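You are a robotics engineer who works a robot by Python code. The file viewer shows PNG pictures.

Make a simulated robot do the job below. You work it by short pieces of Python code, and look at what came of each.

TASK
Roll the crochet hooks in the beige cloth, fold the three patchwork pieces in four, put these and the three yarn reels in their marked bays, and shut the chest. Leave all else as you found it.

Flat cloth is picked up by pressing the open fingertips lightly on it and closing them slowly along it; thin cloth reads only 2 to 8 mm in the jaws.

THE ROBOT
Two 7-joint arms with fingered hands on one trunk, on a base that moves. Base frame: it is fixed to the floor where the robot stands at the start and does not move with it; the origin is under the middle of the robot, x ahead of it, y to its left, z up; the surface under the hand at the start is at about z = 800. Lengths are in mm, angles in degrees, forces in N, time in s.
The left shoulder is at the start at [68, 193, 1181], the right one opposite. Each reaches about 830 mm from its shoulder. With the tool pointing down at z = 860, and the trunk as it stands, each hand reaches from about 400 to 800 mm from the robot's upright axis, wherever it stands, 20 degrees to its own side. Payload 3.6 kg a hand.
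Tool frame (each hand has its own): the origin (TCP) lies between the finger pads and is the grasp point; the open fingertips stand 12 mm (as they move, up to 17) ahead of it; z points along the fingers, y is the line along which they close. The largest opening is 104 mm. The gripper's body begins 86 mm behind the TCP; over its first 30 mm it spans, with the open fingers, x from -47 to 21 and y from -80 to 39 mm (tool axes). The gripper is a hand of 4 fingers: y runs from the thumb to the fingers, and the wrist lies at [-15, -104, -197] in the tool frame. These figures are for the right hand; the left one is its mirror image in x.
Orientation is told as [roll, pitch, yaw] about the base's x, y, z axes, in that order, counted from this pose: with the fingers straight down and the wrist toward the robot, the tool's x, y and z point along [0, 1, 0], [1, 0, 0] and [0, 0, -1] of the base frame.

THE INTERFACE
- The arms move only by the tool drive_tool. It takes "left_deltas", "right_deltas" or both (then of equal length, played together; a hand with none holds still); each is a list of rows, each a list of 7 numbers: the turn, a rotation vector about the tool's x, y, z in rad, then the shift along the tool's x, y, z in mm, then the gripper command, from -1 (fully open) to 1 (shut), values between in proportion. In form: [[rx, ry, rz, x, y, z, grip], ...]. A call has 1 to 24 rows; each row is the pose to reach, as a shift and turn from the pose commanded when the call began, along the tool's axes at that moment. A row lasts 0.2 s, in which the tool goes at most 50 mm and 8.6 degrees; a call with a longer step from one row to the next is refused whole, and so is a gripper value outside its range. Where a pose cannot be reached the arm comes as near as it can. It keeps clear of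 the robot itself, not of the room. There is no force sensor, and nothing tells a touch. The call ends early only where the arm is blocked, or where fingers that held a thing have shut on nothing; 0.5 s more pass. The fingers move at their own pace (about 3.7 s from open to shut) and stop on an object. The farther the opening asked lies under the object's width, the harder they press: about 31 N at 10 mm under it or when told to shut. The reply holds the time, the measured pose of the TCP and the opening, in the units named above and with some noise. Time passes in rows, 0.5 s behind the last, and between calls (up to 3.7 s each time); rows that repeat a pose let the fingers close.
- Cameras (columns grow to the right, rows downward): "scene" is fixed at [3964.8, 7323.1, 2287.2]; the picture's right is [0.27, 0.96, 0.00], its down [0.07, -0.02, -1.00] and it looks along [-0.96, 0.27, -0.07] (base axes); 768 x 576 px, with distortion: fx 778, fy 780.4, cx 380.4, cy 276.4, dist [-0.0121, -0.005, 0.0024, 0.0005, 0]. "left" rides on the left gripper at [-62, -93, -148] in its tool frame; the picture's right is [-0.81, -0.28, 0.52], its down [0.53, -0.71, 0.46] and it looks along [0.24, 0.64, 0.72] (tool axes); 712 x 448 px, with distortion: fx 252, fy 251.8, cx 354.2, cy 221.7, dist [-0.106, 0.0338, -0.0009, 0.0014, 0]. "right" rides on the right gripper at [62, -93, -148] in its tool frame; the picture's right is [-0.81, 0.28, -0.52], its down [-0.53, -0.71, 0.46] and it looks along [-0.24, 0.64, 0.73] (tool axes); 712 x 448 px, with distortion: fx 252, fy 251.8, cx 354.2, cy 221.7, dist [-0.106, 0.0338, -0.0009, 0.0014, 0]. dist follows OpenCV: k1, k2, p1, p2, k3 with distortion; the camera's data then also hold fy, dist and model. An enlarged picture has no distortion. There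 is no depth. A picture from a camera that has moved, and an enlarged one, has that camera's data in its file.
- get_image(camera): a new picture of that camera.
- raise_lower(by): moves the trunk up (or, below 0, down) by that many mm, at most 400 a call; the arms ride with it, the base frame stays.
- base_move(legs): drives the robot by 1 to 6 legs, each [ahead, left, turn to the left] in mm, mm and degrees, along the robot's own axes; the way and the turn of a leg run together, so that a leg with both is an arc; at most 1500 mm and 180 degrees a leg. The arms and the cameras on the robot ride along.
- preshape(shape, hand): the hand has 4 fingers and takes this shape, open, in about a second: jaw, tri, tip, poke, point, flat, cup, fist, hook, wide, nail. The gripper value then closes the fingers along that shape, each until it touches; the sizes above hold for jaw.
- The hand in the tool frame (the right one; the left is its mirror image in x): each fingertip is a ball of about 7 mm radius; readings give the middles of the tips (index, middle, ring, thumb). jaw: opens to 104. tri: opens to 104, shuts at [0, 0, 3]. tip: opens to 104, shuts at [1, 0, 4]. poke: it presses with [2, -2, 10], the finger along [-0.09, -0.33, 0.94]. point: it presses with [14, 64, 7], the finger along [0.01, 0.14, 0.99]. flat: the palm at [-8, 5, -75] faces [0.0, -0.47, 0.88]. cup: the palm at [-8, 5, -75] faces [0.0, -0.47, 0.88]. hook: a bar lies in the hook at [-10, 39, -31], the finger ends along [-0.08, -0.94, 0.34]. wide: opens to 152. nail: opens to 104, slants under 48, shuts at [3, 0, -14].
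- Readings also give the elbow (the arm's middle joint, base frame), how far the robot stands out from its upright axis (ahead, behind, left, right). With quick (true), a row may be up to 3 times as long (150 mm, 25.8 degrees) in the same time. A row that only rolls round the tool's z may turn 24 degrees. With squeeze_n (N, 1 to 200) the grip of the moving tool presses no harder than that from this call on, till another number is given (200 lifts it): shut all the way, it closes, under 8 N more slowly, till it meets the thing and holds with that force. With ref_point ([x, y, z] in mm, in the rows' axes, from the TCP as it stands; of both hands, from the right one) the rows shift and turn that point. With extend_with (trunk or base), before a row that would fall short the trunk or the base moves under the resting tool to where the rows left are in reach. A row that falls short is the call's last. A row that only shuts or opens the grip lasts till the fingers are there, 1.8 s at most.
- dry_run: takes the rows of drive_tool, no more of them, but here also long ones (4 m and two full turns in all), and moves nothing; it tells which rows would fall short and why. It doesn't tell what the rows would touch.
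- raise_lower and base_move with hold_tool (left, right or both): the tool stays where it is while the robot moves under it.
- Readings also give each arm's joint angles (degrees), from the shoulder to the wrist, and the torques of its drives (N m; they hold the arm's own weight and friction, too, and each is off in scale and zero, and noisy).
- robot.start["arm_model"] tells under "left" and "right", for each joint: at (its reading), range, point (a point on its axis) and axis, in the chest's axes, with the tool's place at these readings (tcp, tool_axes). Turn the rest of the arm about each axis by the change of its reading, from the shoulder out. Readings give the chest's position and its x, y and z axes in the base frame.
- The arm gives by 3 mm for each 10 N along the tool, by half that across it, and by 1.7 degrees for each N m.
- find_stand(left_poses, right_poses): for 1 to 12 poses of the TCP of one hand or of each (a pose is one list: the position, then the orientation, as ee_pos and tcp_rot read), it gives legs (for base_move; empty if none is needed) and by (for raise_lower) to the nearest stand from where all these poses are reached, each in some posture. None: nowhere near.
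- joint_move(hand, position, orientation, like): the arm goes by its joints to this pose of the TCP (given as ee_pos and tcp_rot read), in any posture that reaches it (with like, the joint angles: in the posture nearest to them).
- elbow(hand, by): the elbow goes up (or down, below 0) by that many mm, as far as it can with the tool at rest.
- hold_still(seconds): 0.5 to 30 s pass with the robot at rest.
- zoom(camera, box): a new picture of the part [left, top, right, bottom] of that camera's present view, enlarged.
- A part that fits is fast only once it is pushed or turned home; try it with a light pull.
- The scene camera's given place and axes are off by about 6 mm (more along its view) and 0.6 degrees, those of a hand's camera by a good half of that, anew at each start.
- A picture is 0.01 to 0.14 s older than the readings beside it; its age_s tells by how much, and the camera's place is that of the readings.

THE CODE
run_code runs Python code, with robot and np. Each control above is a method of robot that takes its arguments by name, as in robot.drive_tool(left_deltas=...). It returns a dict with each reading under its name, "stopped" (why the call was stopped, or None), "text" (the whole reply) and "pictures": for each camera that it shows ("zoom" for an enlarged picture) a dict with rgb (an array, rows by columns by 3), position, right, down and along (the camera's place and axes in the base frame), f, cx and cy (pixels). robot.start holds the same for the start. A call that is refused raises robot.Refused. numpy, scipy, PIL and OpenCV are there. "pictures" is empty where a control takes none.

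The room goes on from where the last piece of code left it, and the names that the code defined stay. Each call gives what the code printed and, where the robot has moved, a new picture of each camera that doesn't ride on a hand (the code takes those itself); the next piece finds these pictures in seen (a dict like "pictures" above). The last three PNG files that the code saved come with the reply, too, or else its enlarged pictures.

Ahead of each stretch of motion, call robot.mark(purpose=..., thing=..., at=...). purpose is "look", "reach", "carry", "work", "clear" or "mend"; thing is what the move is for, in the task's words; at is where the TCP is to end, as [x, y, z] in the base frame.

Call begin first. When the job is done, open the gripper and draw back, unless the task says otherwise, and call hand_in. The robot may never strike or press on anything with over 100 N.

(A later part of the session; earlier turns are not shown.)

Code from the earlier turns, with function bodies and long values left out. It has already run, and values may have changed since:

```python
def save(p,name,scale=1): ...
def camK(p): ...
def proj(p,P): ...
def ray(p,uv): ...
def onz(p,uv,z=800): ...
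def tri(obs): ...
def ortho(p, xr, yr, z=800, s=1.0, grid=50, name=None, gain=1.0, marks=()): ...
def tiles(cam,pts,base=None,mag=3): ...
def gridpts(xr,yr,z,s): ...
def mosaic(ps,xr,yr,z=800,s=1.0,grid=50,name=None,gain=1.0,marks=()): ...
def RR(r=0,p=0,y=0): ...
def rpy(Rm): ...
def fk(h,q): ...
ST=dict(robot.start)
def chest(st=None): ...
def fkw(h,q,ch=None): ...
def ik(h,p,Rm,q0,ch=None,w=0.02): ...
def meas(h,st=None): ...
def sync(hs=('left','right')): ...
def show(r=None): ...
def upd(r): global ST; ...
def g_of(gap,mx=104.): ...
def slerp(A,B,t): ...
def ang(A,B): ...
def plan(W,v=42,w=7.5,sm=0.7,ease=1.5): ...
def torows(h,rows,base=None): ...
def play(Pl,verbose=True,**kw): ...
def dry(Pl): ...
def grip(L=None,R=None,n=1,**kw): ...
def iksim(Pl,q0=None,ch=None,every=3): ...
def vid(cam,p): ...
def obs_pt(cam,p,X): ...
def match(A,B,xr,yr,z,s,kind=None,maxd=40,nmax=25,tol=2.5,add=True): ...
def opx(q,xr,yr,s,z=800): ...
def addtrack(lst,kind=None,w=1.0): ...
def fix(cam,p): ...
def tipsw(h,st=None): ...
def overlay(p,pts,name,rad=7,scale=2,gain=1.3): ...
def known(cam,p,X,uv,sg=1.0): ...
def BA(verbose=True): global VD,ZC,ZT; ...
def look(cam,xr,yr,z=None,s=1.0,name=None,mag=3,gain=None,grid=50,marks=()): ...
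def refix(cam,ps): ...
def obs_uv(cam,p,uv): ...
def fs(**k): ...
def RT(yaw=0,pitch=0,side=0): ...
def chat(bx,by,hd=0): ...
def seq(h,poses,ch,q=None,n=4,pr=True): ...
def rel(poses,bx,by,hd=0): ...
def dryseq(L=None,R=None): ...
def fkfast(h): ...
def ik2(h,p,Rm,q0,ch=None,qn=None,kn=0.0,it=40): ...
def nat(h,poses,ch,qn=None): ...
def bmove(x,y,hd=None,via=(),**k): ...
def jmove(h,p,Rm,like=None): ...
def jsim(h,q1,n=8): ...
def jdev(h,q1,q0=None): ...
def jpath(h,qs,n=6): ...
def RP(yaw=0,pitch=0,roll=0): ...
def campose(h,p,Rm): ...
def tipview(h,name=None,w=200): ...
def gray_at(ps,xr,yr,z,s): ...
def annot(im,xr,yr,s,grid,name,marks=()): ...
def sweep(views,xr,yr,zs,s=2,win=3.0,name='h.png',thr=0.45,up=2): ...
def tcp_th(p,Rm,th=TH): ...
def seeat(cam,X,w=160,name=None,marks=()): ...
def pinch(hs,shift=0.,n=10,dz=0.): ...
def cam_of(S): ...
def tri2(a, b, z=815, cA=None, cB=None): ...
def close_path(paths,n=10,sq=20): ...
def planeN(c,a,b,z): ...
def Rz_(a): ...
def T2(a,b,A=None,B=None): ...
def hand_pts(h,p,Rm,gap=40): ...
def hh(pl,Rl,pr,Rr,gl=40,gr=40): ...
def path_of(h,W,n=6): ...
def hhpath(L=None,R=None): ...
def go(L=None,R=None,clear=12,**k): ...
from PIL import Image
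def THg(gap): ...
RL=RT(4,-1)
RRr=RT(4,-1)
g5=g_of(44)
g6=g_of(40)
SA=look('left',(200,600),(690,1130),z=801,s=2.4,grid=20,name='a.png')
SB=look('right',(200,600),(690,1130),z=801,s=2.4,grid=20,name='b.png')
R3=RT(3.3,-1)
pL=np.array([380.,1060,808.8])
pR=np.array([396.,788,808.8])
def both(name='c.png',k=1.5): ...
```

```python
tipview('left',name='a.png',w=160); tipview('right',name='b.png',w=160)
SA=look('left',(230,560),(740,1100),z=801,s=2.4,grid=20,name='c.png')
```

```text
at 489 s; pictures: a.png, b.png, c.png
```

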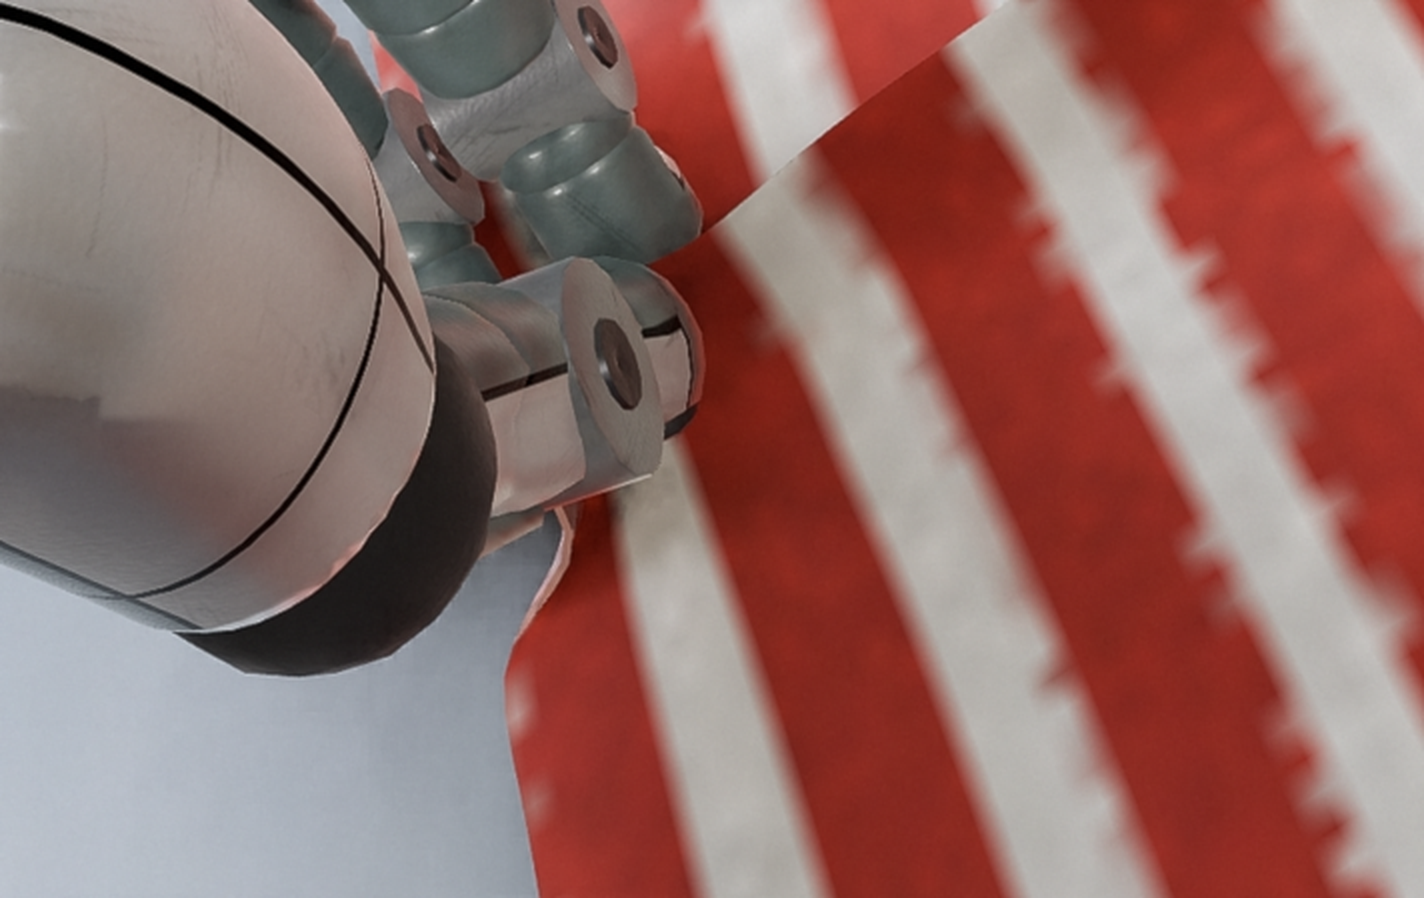

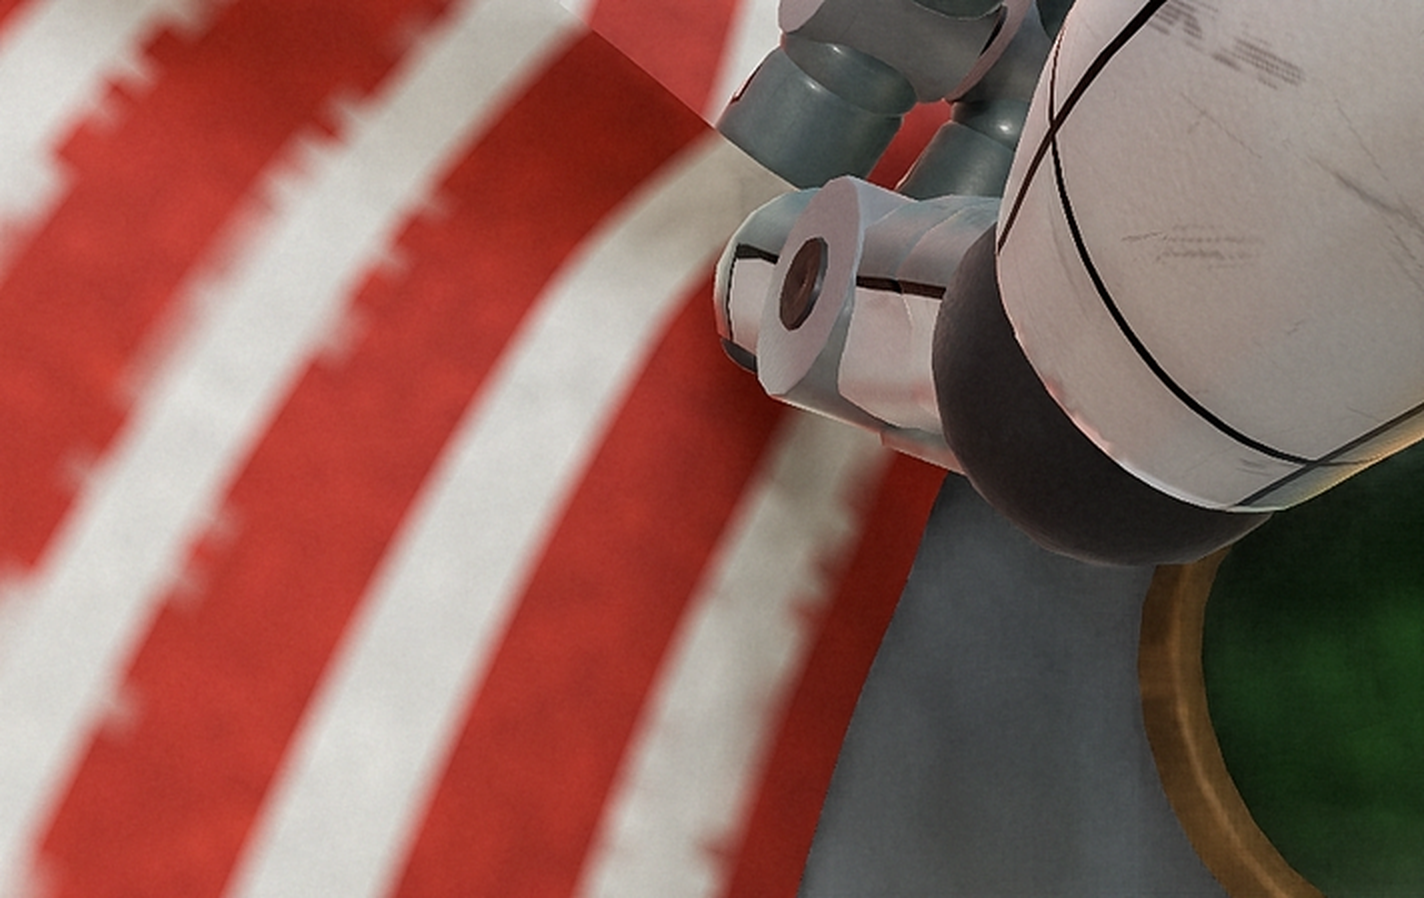

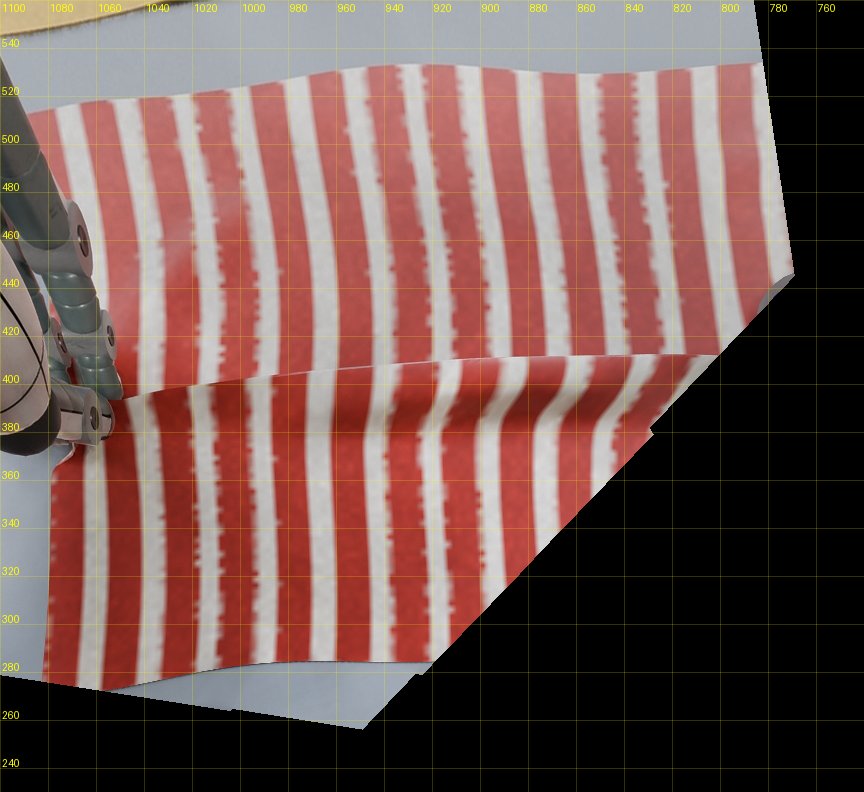

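```python
go(L=[(pL+[0,0,25],R3,None)],R=[(pR+[0,0,25],R3,None)],v=6)
both('a.png',1.0)
if ST['left_finger_gap']>1.5 and ST['right_finger_gap']>1.5:
    go(L=[(pL+[-5,1,90],R3,None),(pL+[-25,2,160],R3,None)],R=[(pR+[-5,-1,90],R3,None),(pR+[-25,-2,160],R3,None)],v=16)
both()
```

```text
NOTE ["left joints allow a turn about the tool's z of: [240.0, -80.0]", "right joints allow a turn about the tool's z of: [100.0, -50.0]"]
left rows 6 at [ 380.2 1059.   833.7] [0.0, -0.9, 3.1] err [ 0.2 -1.  -0.1] 0.2 gap 6.2 q [48, 33, -40, 126, 12, -90, 49]
right rows 6 at [396.  787.1 834. ] [-0.1, -1.1, 3.4] err [ 0.  -0.9  0.2] 0.2 gap 7.0 q [102, 54, -104, 127, 26, -70, 90]
NOTE ["left joints allow a turn about the tool's z of: [250.0, -80.0]", "right joints allow a turn about the tool's z of: [90.0, -240.0]"]
left rows 11 at [ 355.  1060.7  968.7] [0.0, -1.0, 3.2] err [ 0.  -1.3 -0.1] 0.1 gap 5.9 q [67, 34, -37, 139, 31, -114, 56]
right rows 11 at [371.5 785.1 968.4] [-0.1, -1.1, 3.4] err [ 0.5 -0.9 -0.4] 0.2 gap 4.6 q [120, 60, -96, 140, 50, -82, 85]
at 494 s; pictures: scene, a.png, c.png
```

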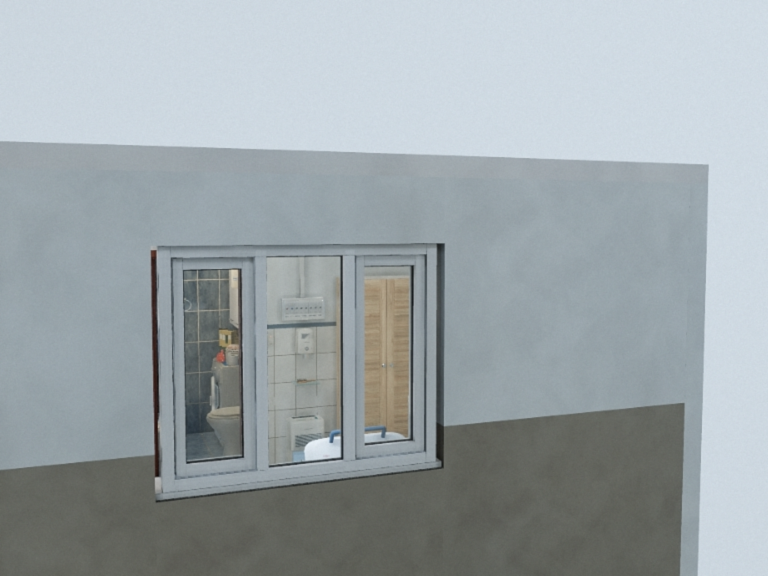

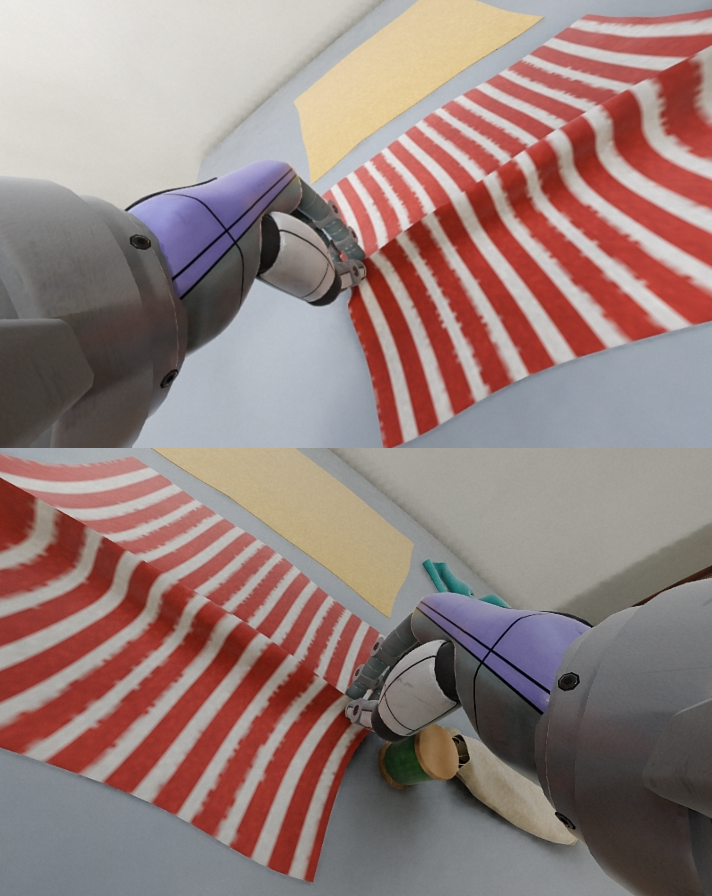

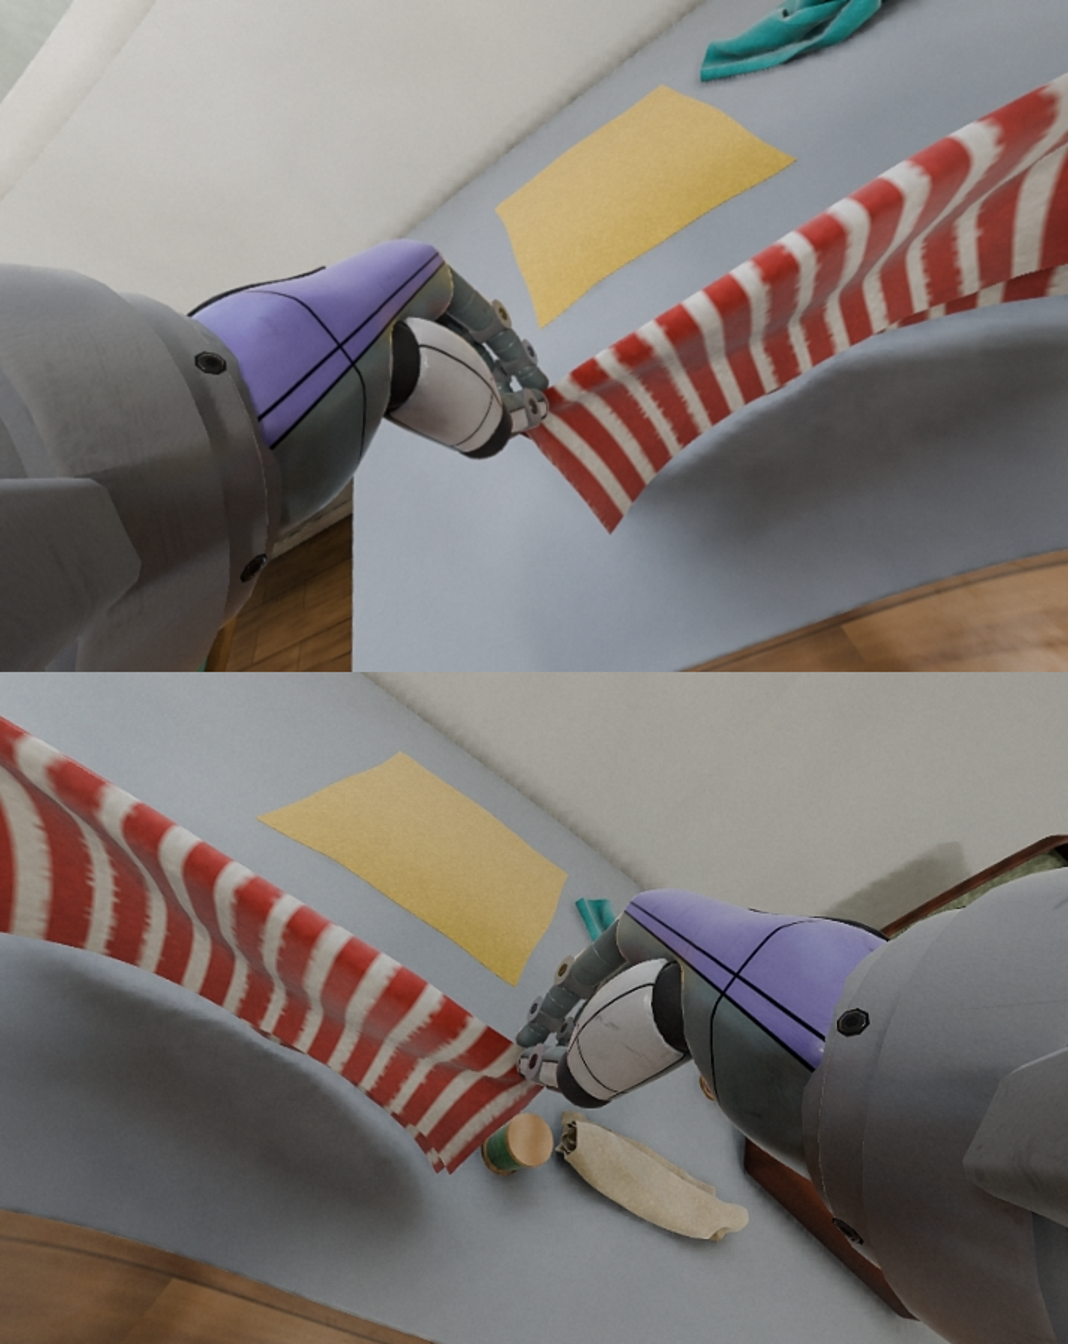

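```python
u=np.array([np.cos(np.radians(3.3)),np.sin(np.radians(3.3)),0]); 
def P2(d,z): 
    a=pL+u*d+[0,2,0]; b=pR+u*d+[0,-2,0]; a[2]=z; b[2]=z; return a,b
W=[P2(-38,958),P2(-30,942),P2(60,864),P2(104,828),P2(116,817)]
Rs=[R3,R3,RT(3.3,8),RT(3.3,16),RT(3.3,18)]
go(L=[(w[0],r,None) for w,r in zip(W,Rs)],R=[(w[1],r,None) for w,r in zip(W,Rs)],v=16,sm=0.5)
SA=look('left',(300,580),(730,1120),z=803,s=2.6,grid=20,name='a.png')
SB=look('right',(300,580),(730,1120),z=803,s=2.6,grid=20,name='b.png')
both()
```

```text
NOTE ["left joints allow a turn about the tool's z of: [80.0, -80.0]", "right joints allow a turn about the tool's z of: [90.0, -80.0]"]
left rows 16 at [ 496.  1067.4  817.3] [0.1, 17.9, 3.2] err [ 0.2 -1.3  0.3] 0.2 gap 6.2 q [76, 24, -49, 81, 38, -86, 38]
right rows 16 at [512.2 792.1 817.1] [-0.1, 18.0, 3.4] err [ 0.4 -0.6  0.1] 0.2 gap 4.3 q [107, 36, -99, 82, 67, -61, 54]
at 499 s; pictures: scene, a.png, b.png, c.png
```

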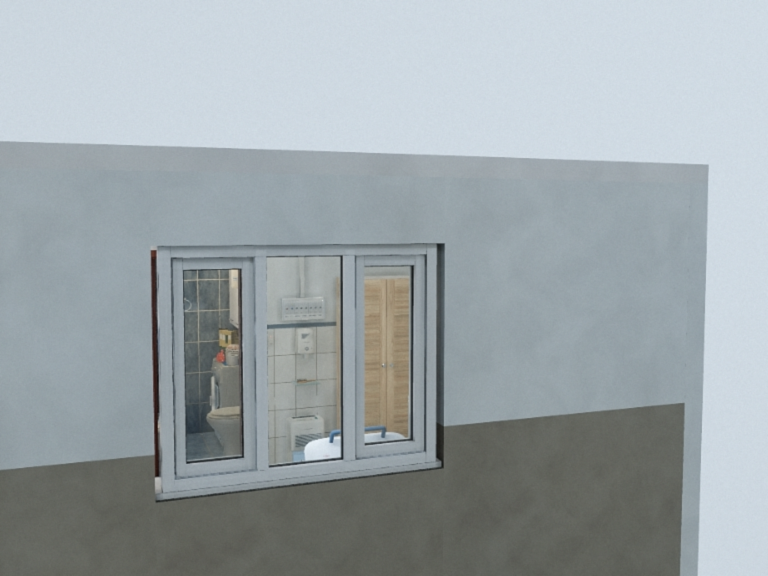

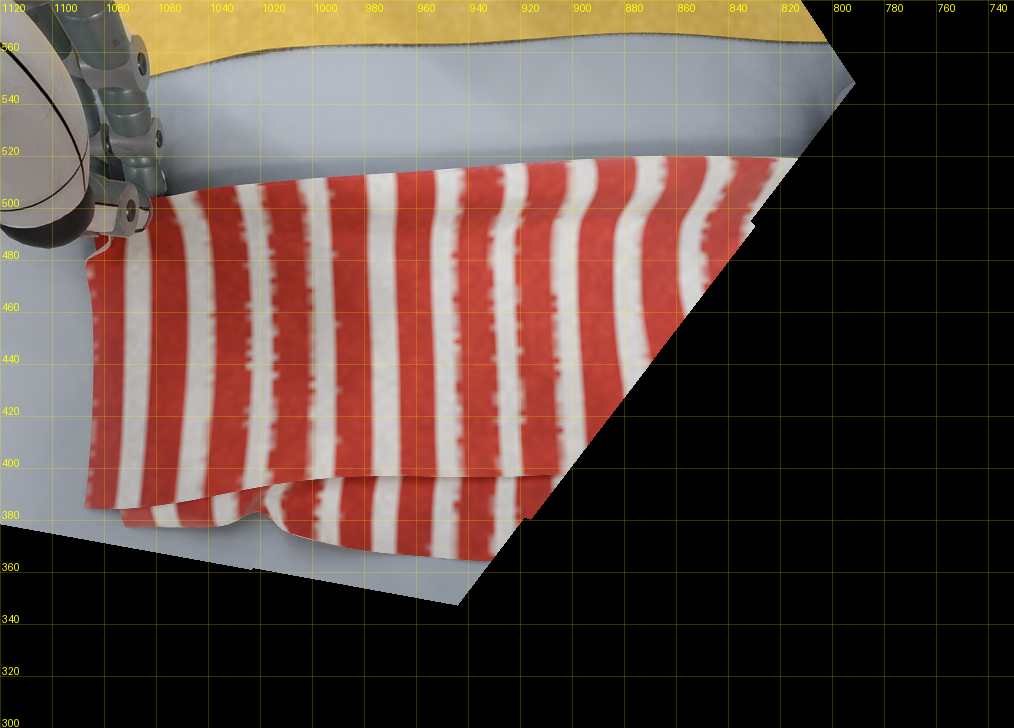

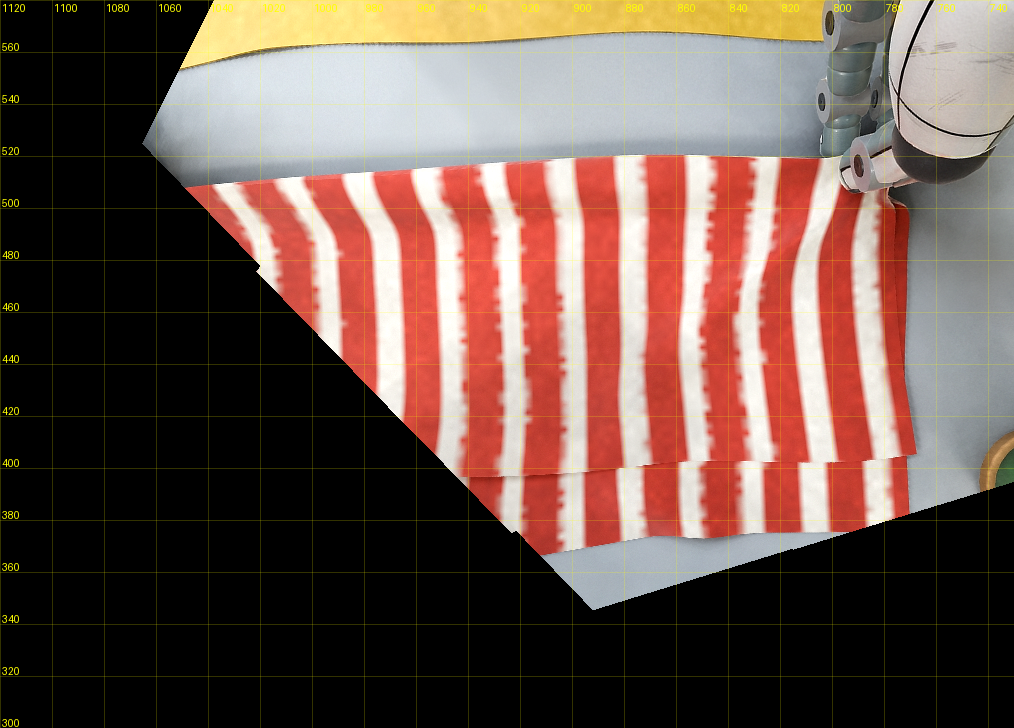

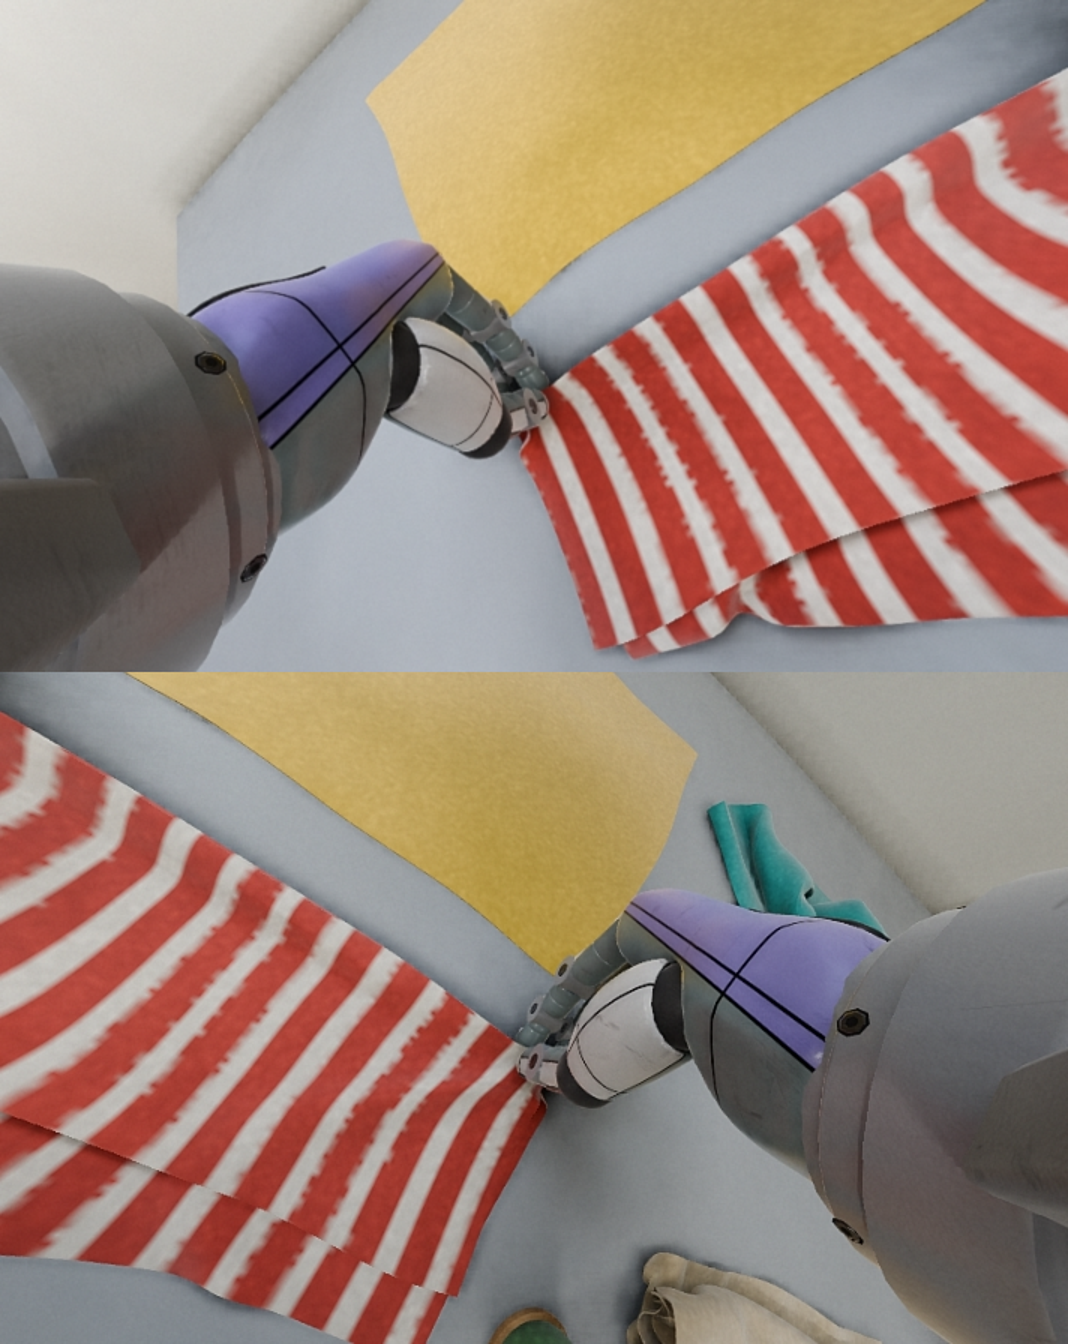

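```python
g7=g_of(34); TH=THg(34)
grip(L=g7,R=g7)
Rm=RT(3.3,-12)
a=np.array([404,1062,808.6]); b=np.array([422,802,808.6])
go(L=[((496,1068,838),RT(3.3,12),None),(tcp_th(a+[4,0,22],Rm,TH),Rm,None),(tcp_th(a,Rm,TH),Rm,None)],R=[((512,793,838),RT(3.3,12),None),(tcp_th(b+[4,0,22],Rm,TH),Rm,None),(tcp_th(b,Rm,TH),Rm,None)],v=18,sm=0.5)
SA=look('left',(300,580),(730,1120),z=803,s=2.6,grid=20,name='a.png')
SB=look('right',(300,580),(730,1120),z=803,s=2.6,grid=20,name='b.png')
```

```text
NOTE ["left joints allow a turn about the tool's z of: [80.0, -80.0]", "right joints allow a turn about the tool's z of: [90.0, -80.0]"]
left rows 1 at [ 495.5 1067.5  818.3] [0.0, 17.7, 3.2] err [-0.3 -1.2  1.3] 0.3 gap 34.6 q [76, 24, -49, 81, 38, -86, 38]
right rows 1 at [511.8 791.9 818.5] [-0.1, 17.8, 3.4] err [-0.  -0.8  1.5] 0.3 gap 35.1 q [107, 37, -99, 83, 67, -61, 54]
NOTE ["left joints allow a turn about the tool's z of: [240.0, -100.0]", "right joints allow a turn about the tool's z of: [100.0, -60.0]"]
left rows 8 at [ 427.5 1062.4  817.7] [0.2, -12.0, 3.2] err [ 0.2 -0.9  1.1] 0.2 gap 34.8 q [54, 38, -52, 119, 3, -75, 60]
right rows 8 at [445.6 802.5 818.1] [0.2, -12.1, 3.2] err [ 0.3 -0.8  1.5] 0.2 gap 35.1 q [97, 49, -104, 119, 10, -68, 96]
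at 502 s; pictures: scene, a.png, b.png
```

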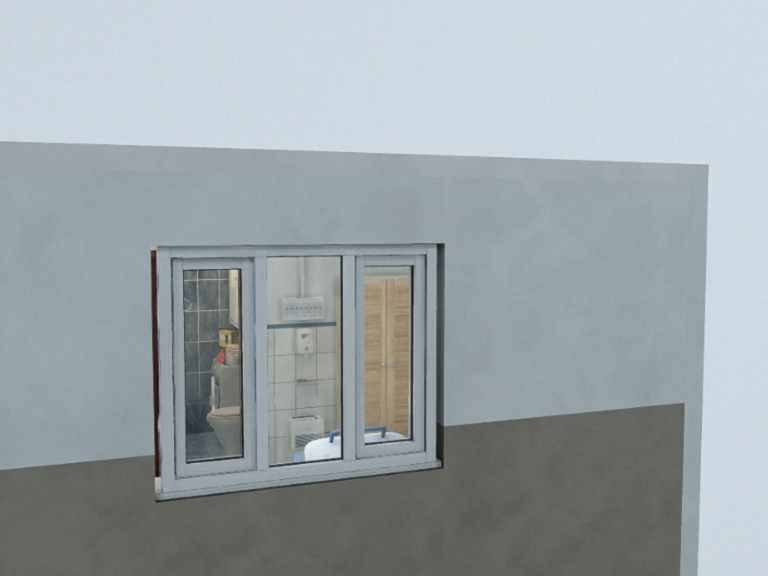

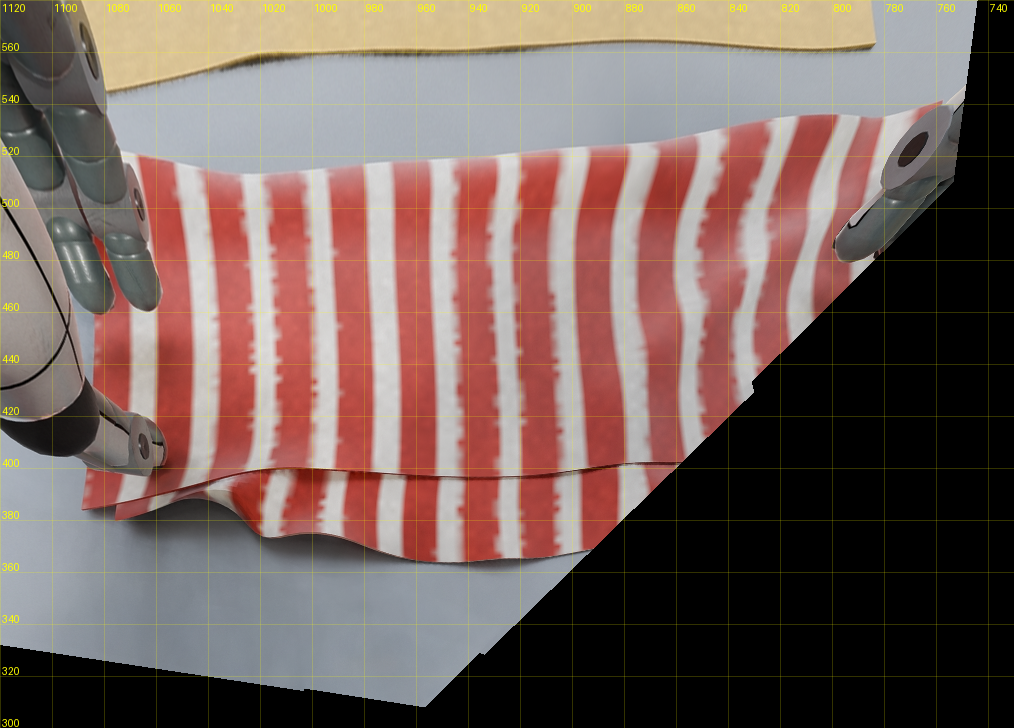

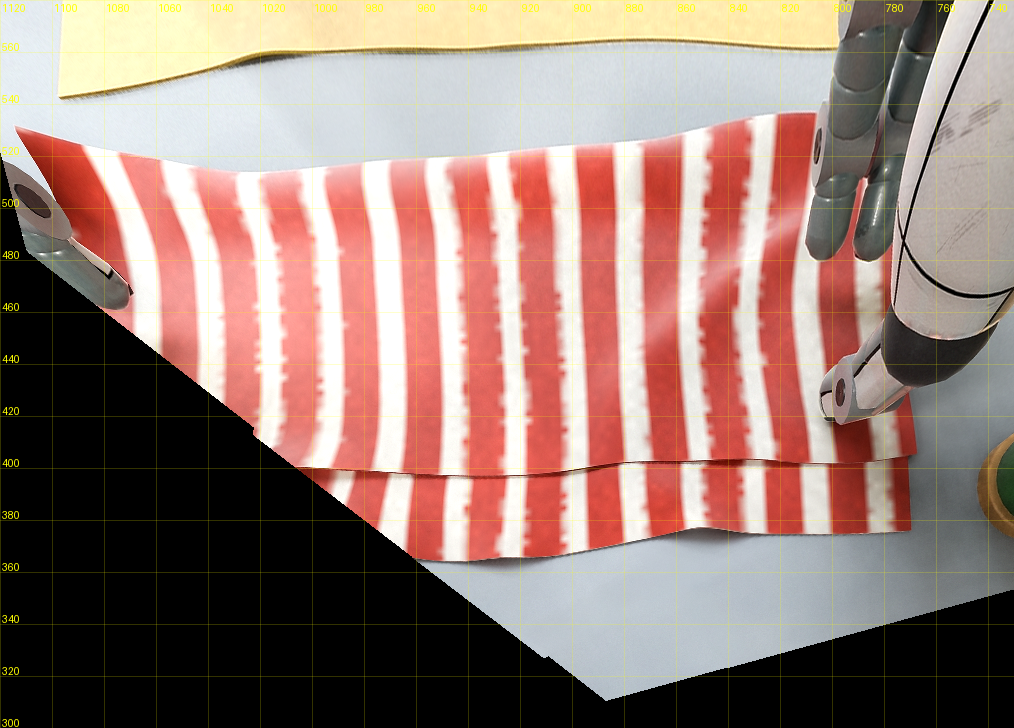

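```python
go(L=[(tcp_th(a+[-7,0,0],Rm,TH),Rm,None)],R=[(tcp_th(b+[-20,0,0],Rm,TH),Rm,None)],v=4,ease=0.5)
SA=look('left',(300,580),(730,1120),z=803,s=2.6,grid=20,name='a.png')
SB=look('right',(300,580),(730,1120),z=803,s=2.6,grid=20,name='b.png')
both()
```

```text
NOTE ["left joints allow a turn about the tool's z of: [250.0, -100.0]", "right joints allow a turn about the tool's z of: [90.0, -70.0]"]
left rows 6 at [ 420.6 1062.7  817.9] [0.3, -12.0, 3.2] err [ 0.3 -0.6  1.3] 0.3 gap 35.4 q [53, 39, -52, 120, 3, -76, 60]
right rows 6 at [426.7 802.8 818.6] [0.1, -12.1, 3.2] err [ 1.4 -0.5  2. ] 0.2 gap 35.4 q [96, 50, -104, 123, 8, -70, 97]
at 504 s; pictures: scene, a.png, b.png, c.png
```

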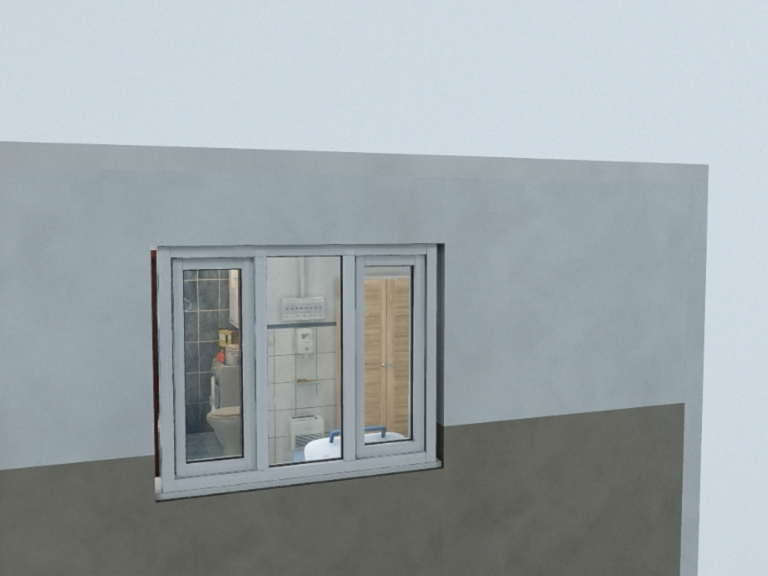

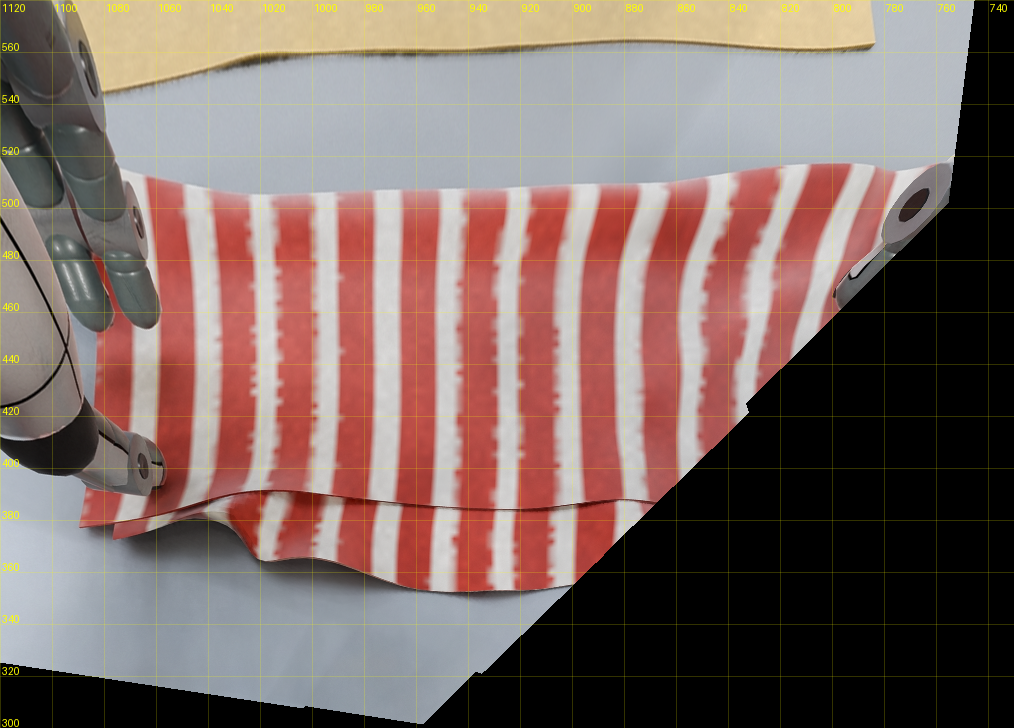

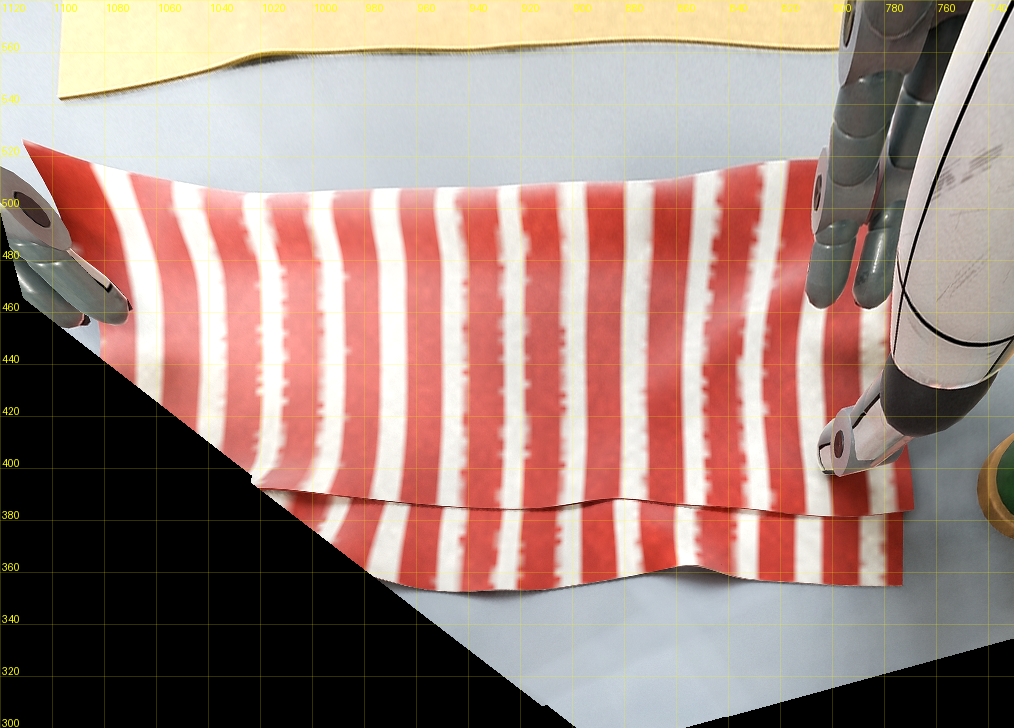

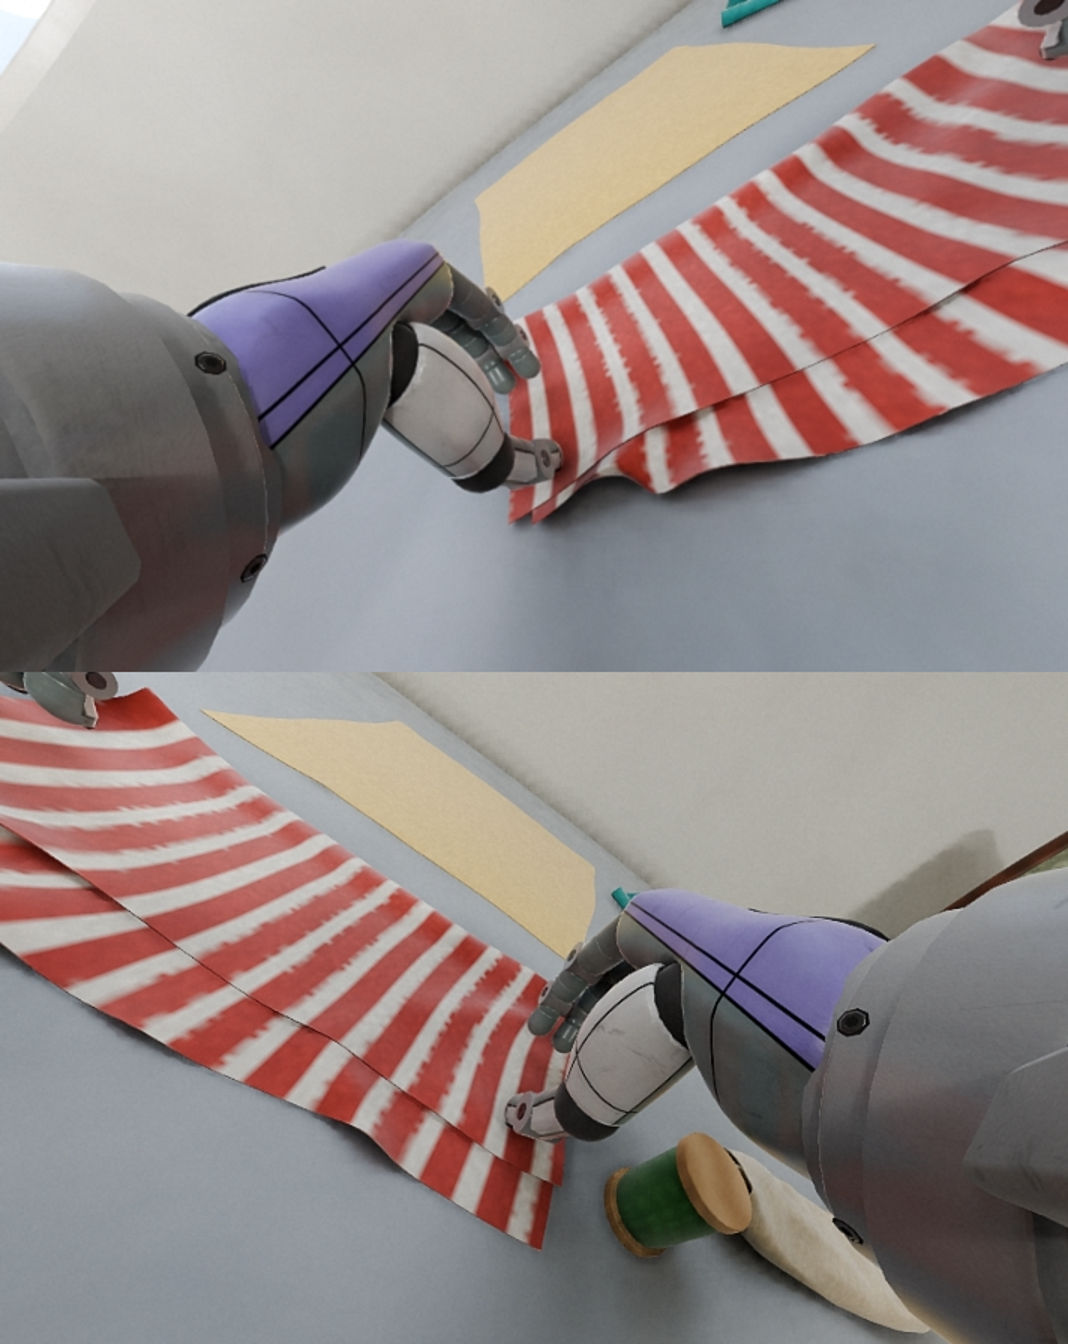

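```python
H=sweep([SA,SB],(340,540),(780,1080),np.arange(796,836,0.75),s=2,win=4.0)
ZA=seeat('right',np.array([490,1080,812]),w=110,name='a.png')
ZB=seeat('left',np.array([500,790,812]),w=110,name='b.png')
```

```text
at 504 s; pictures: h.png, a.png, b.png
```

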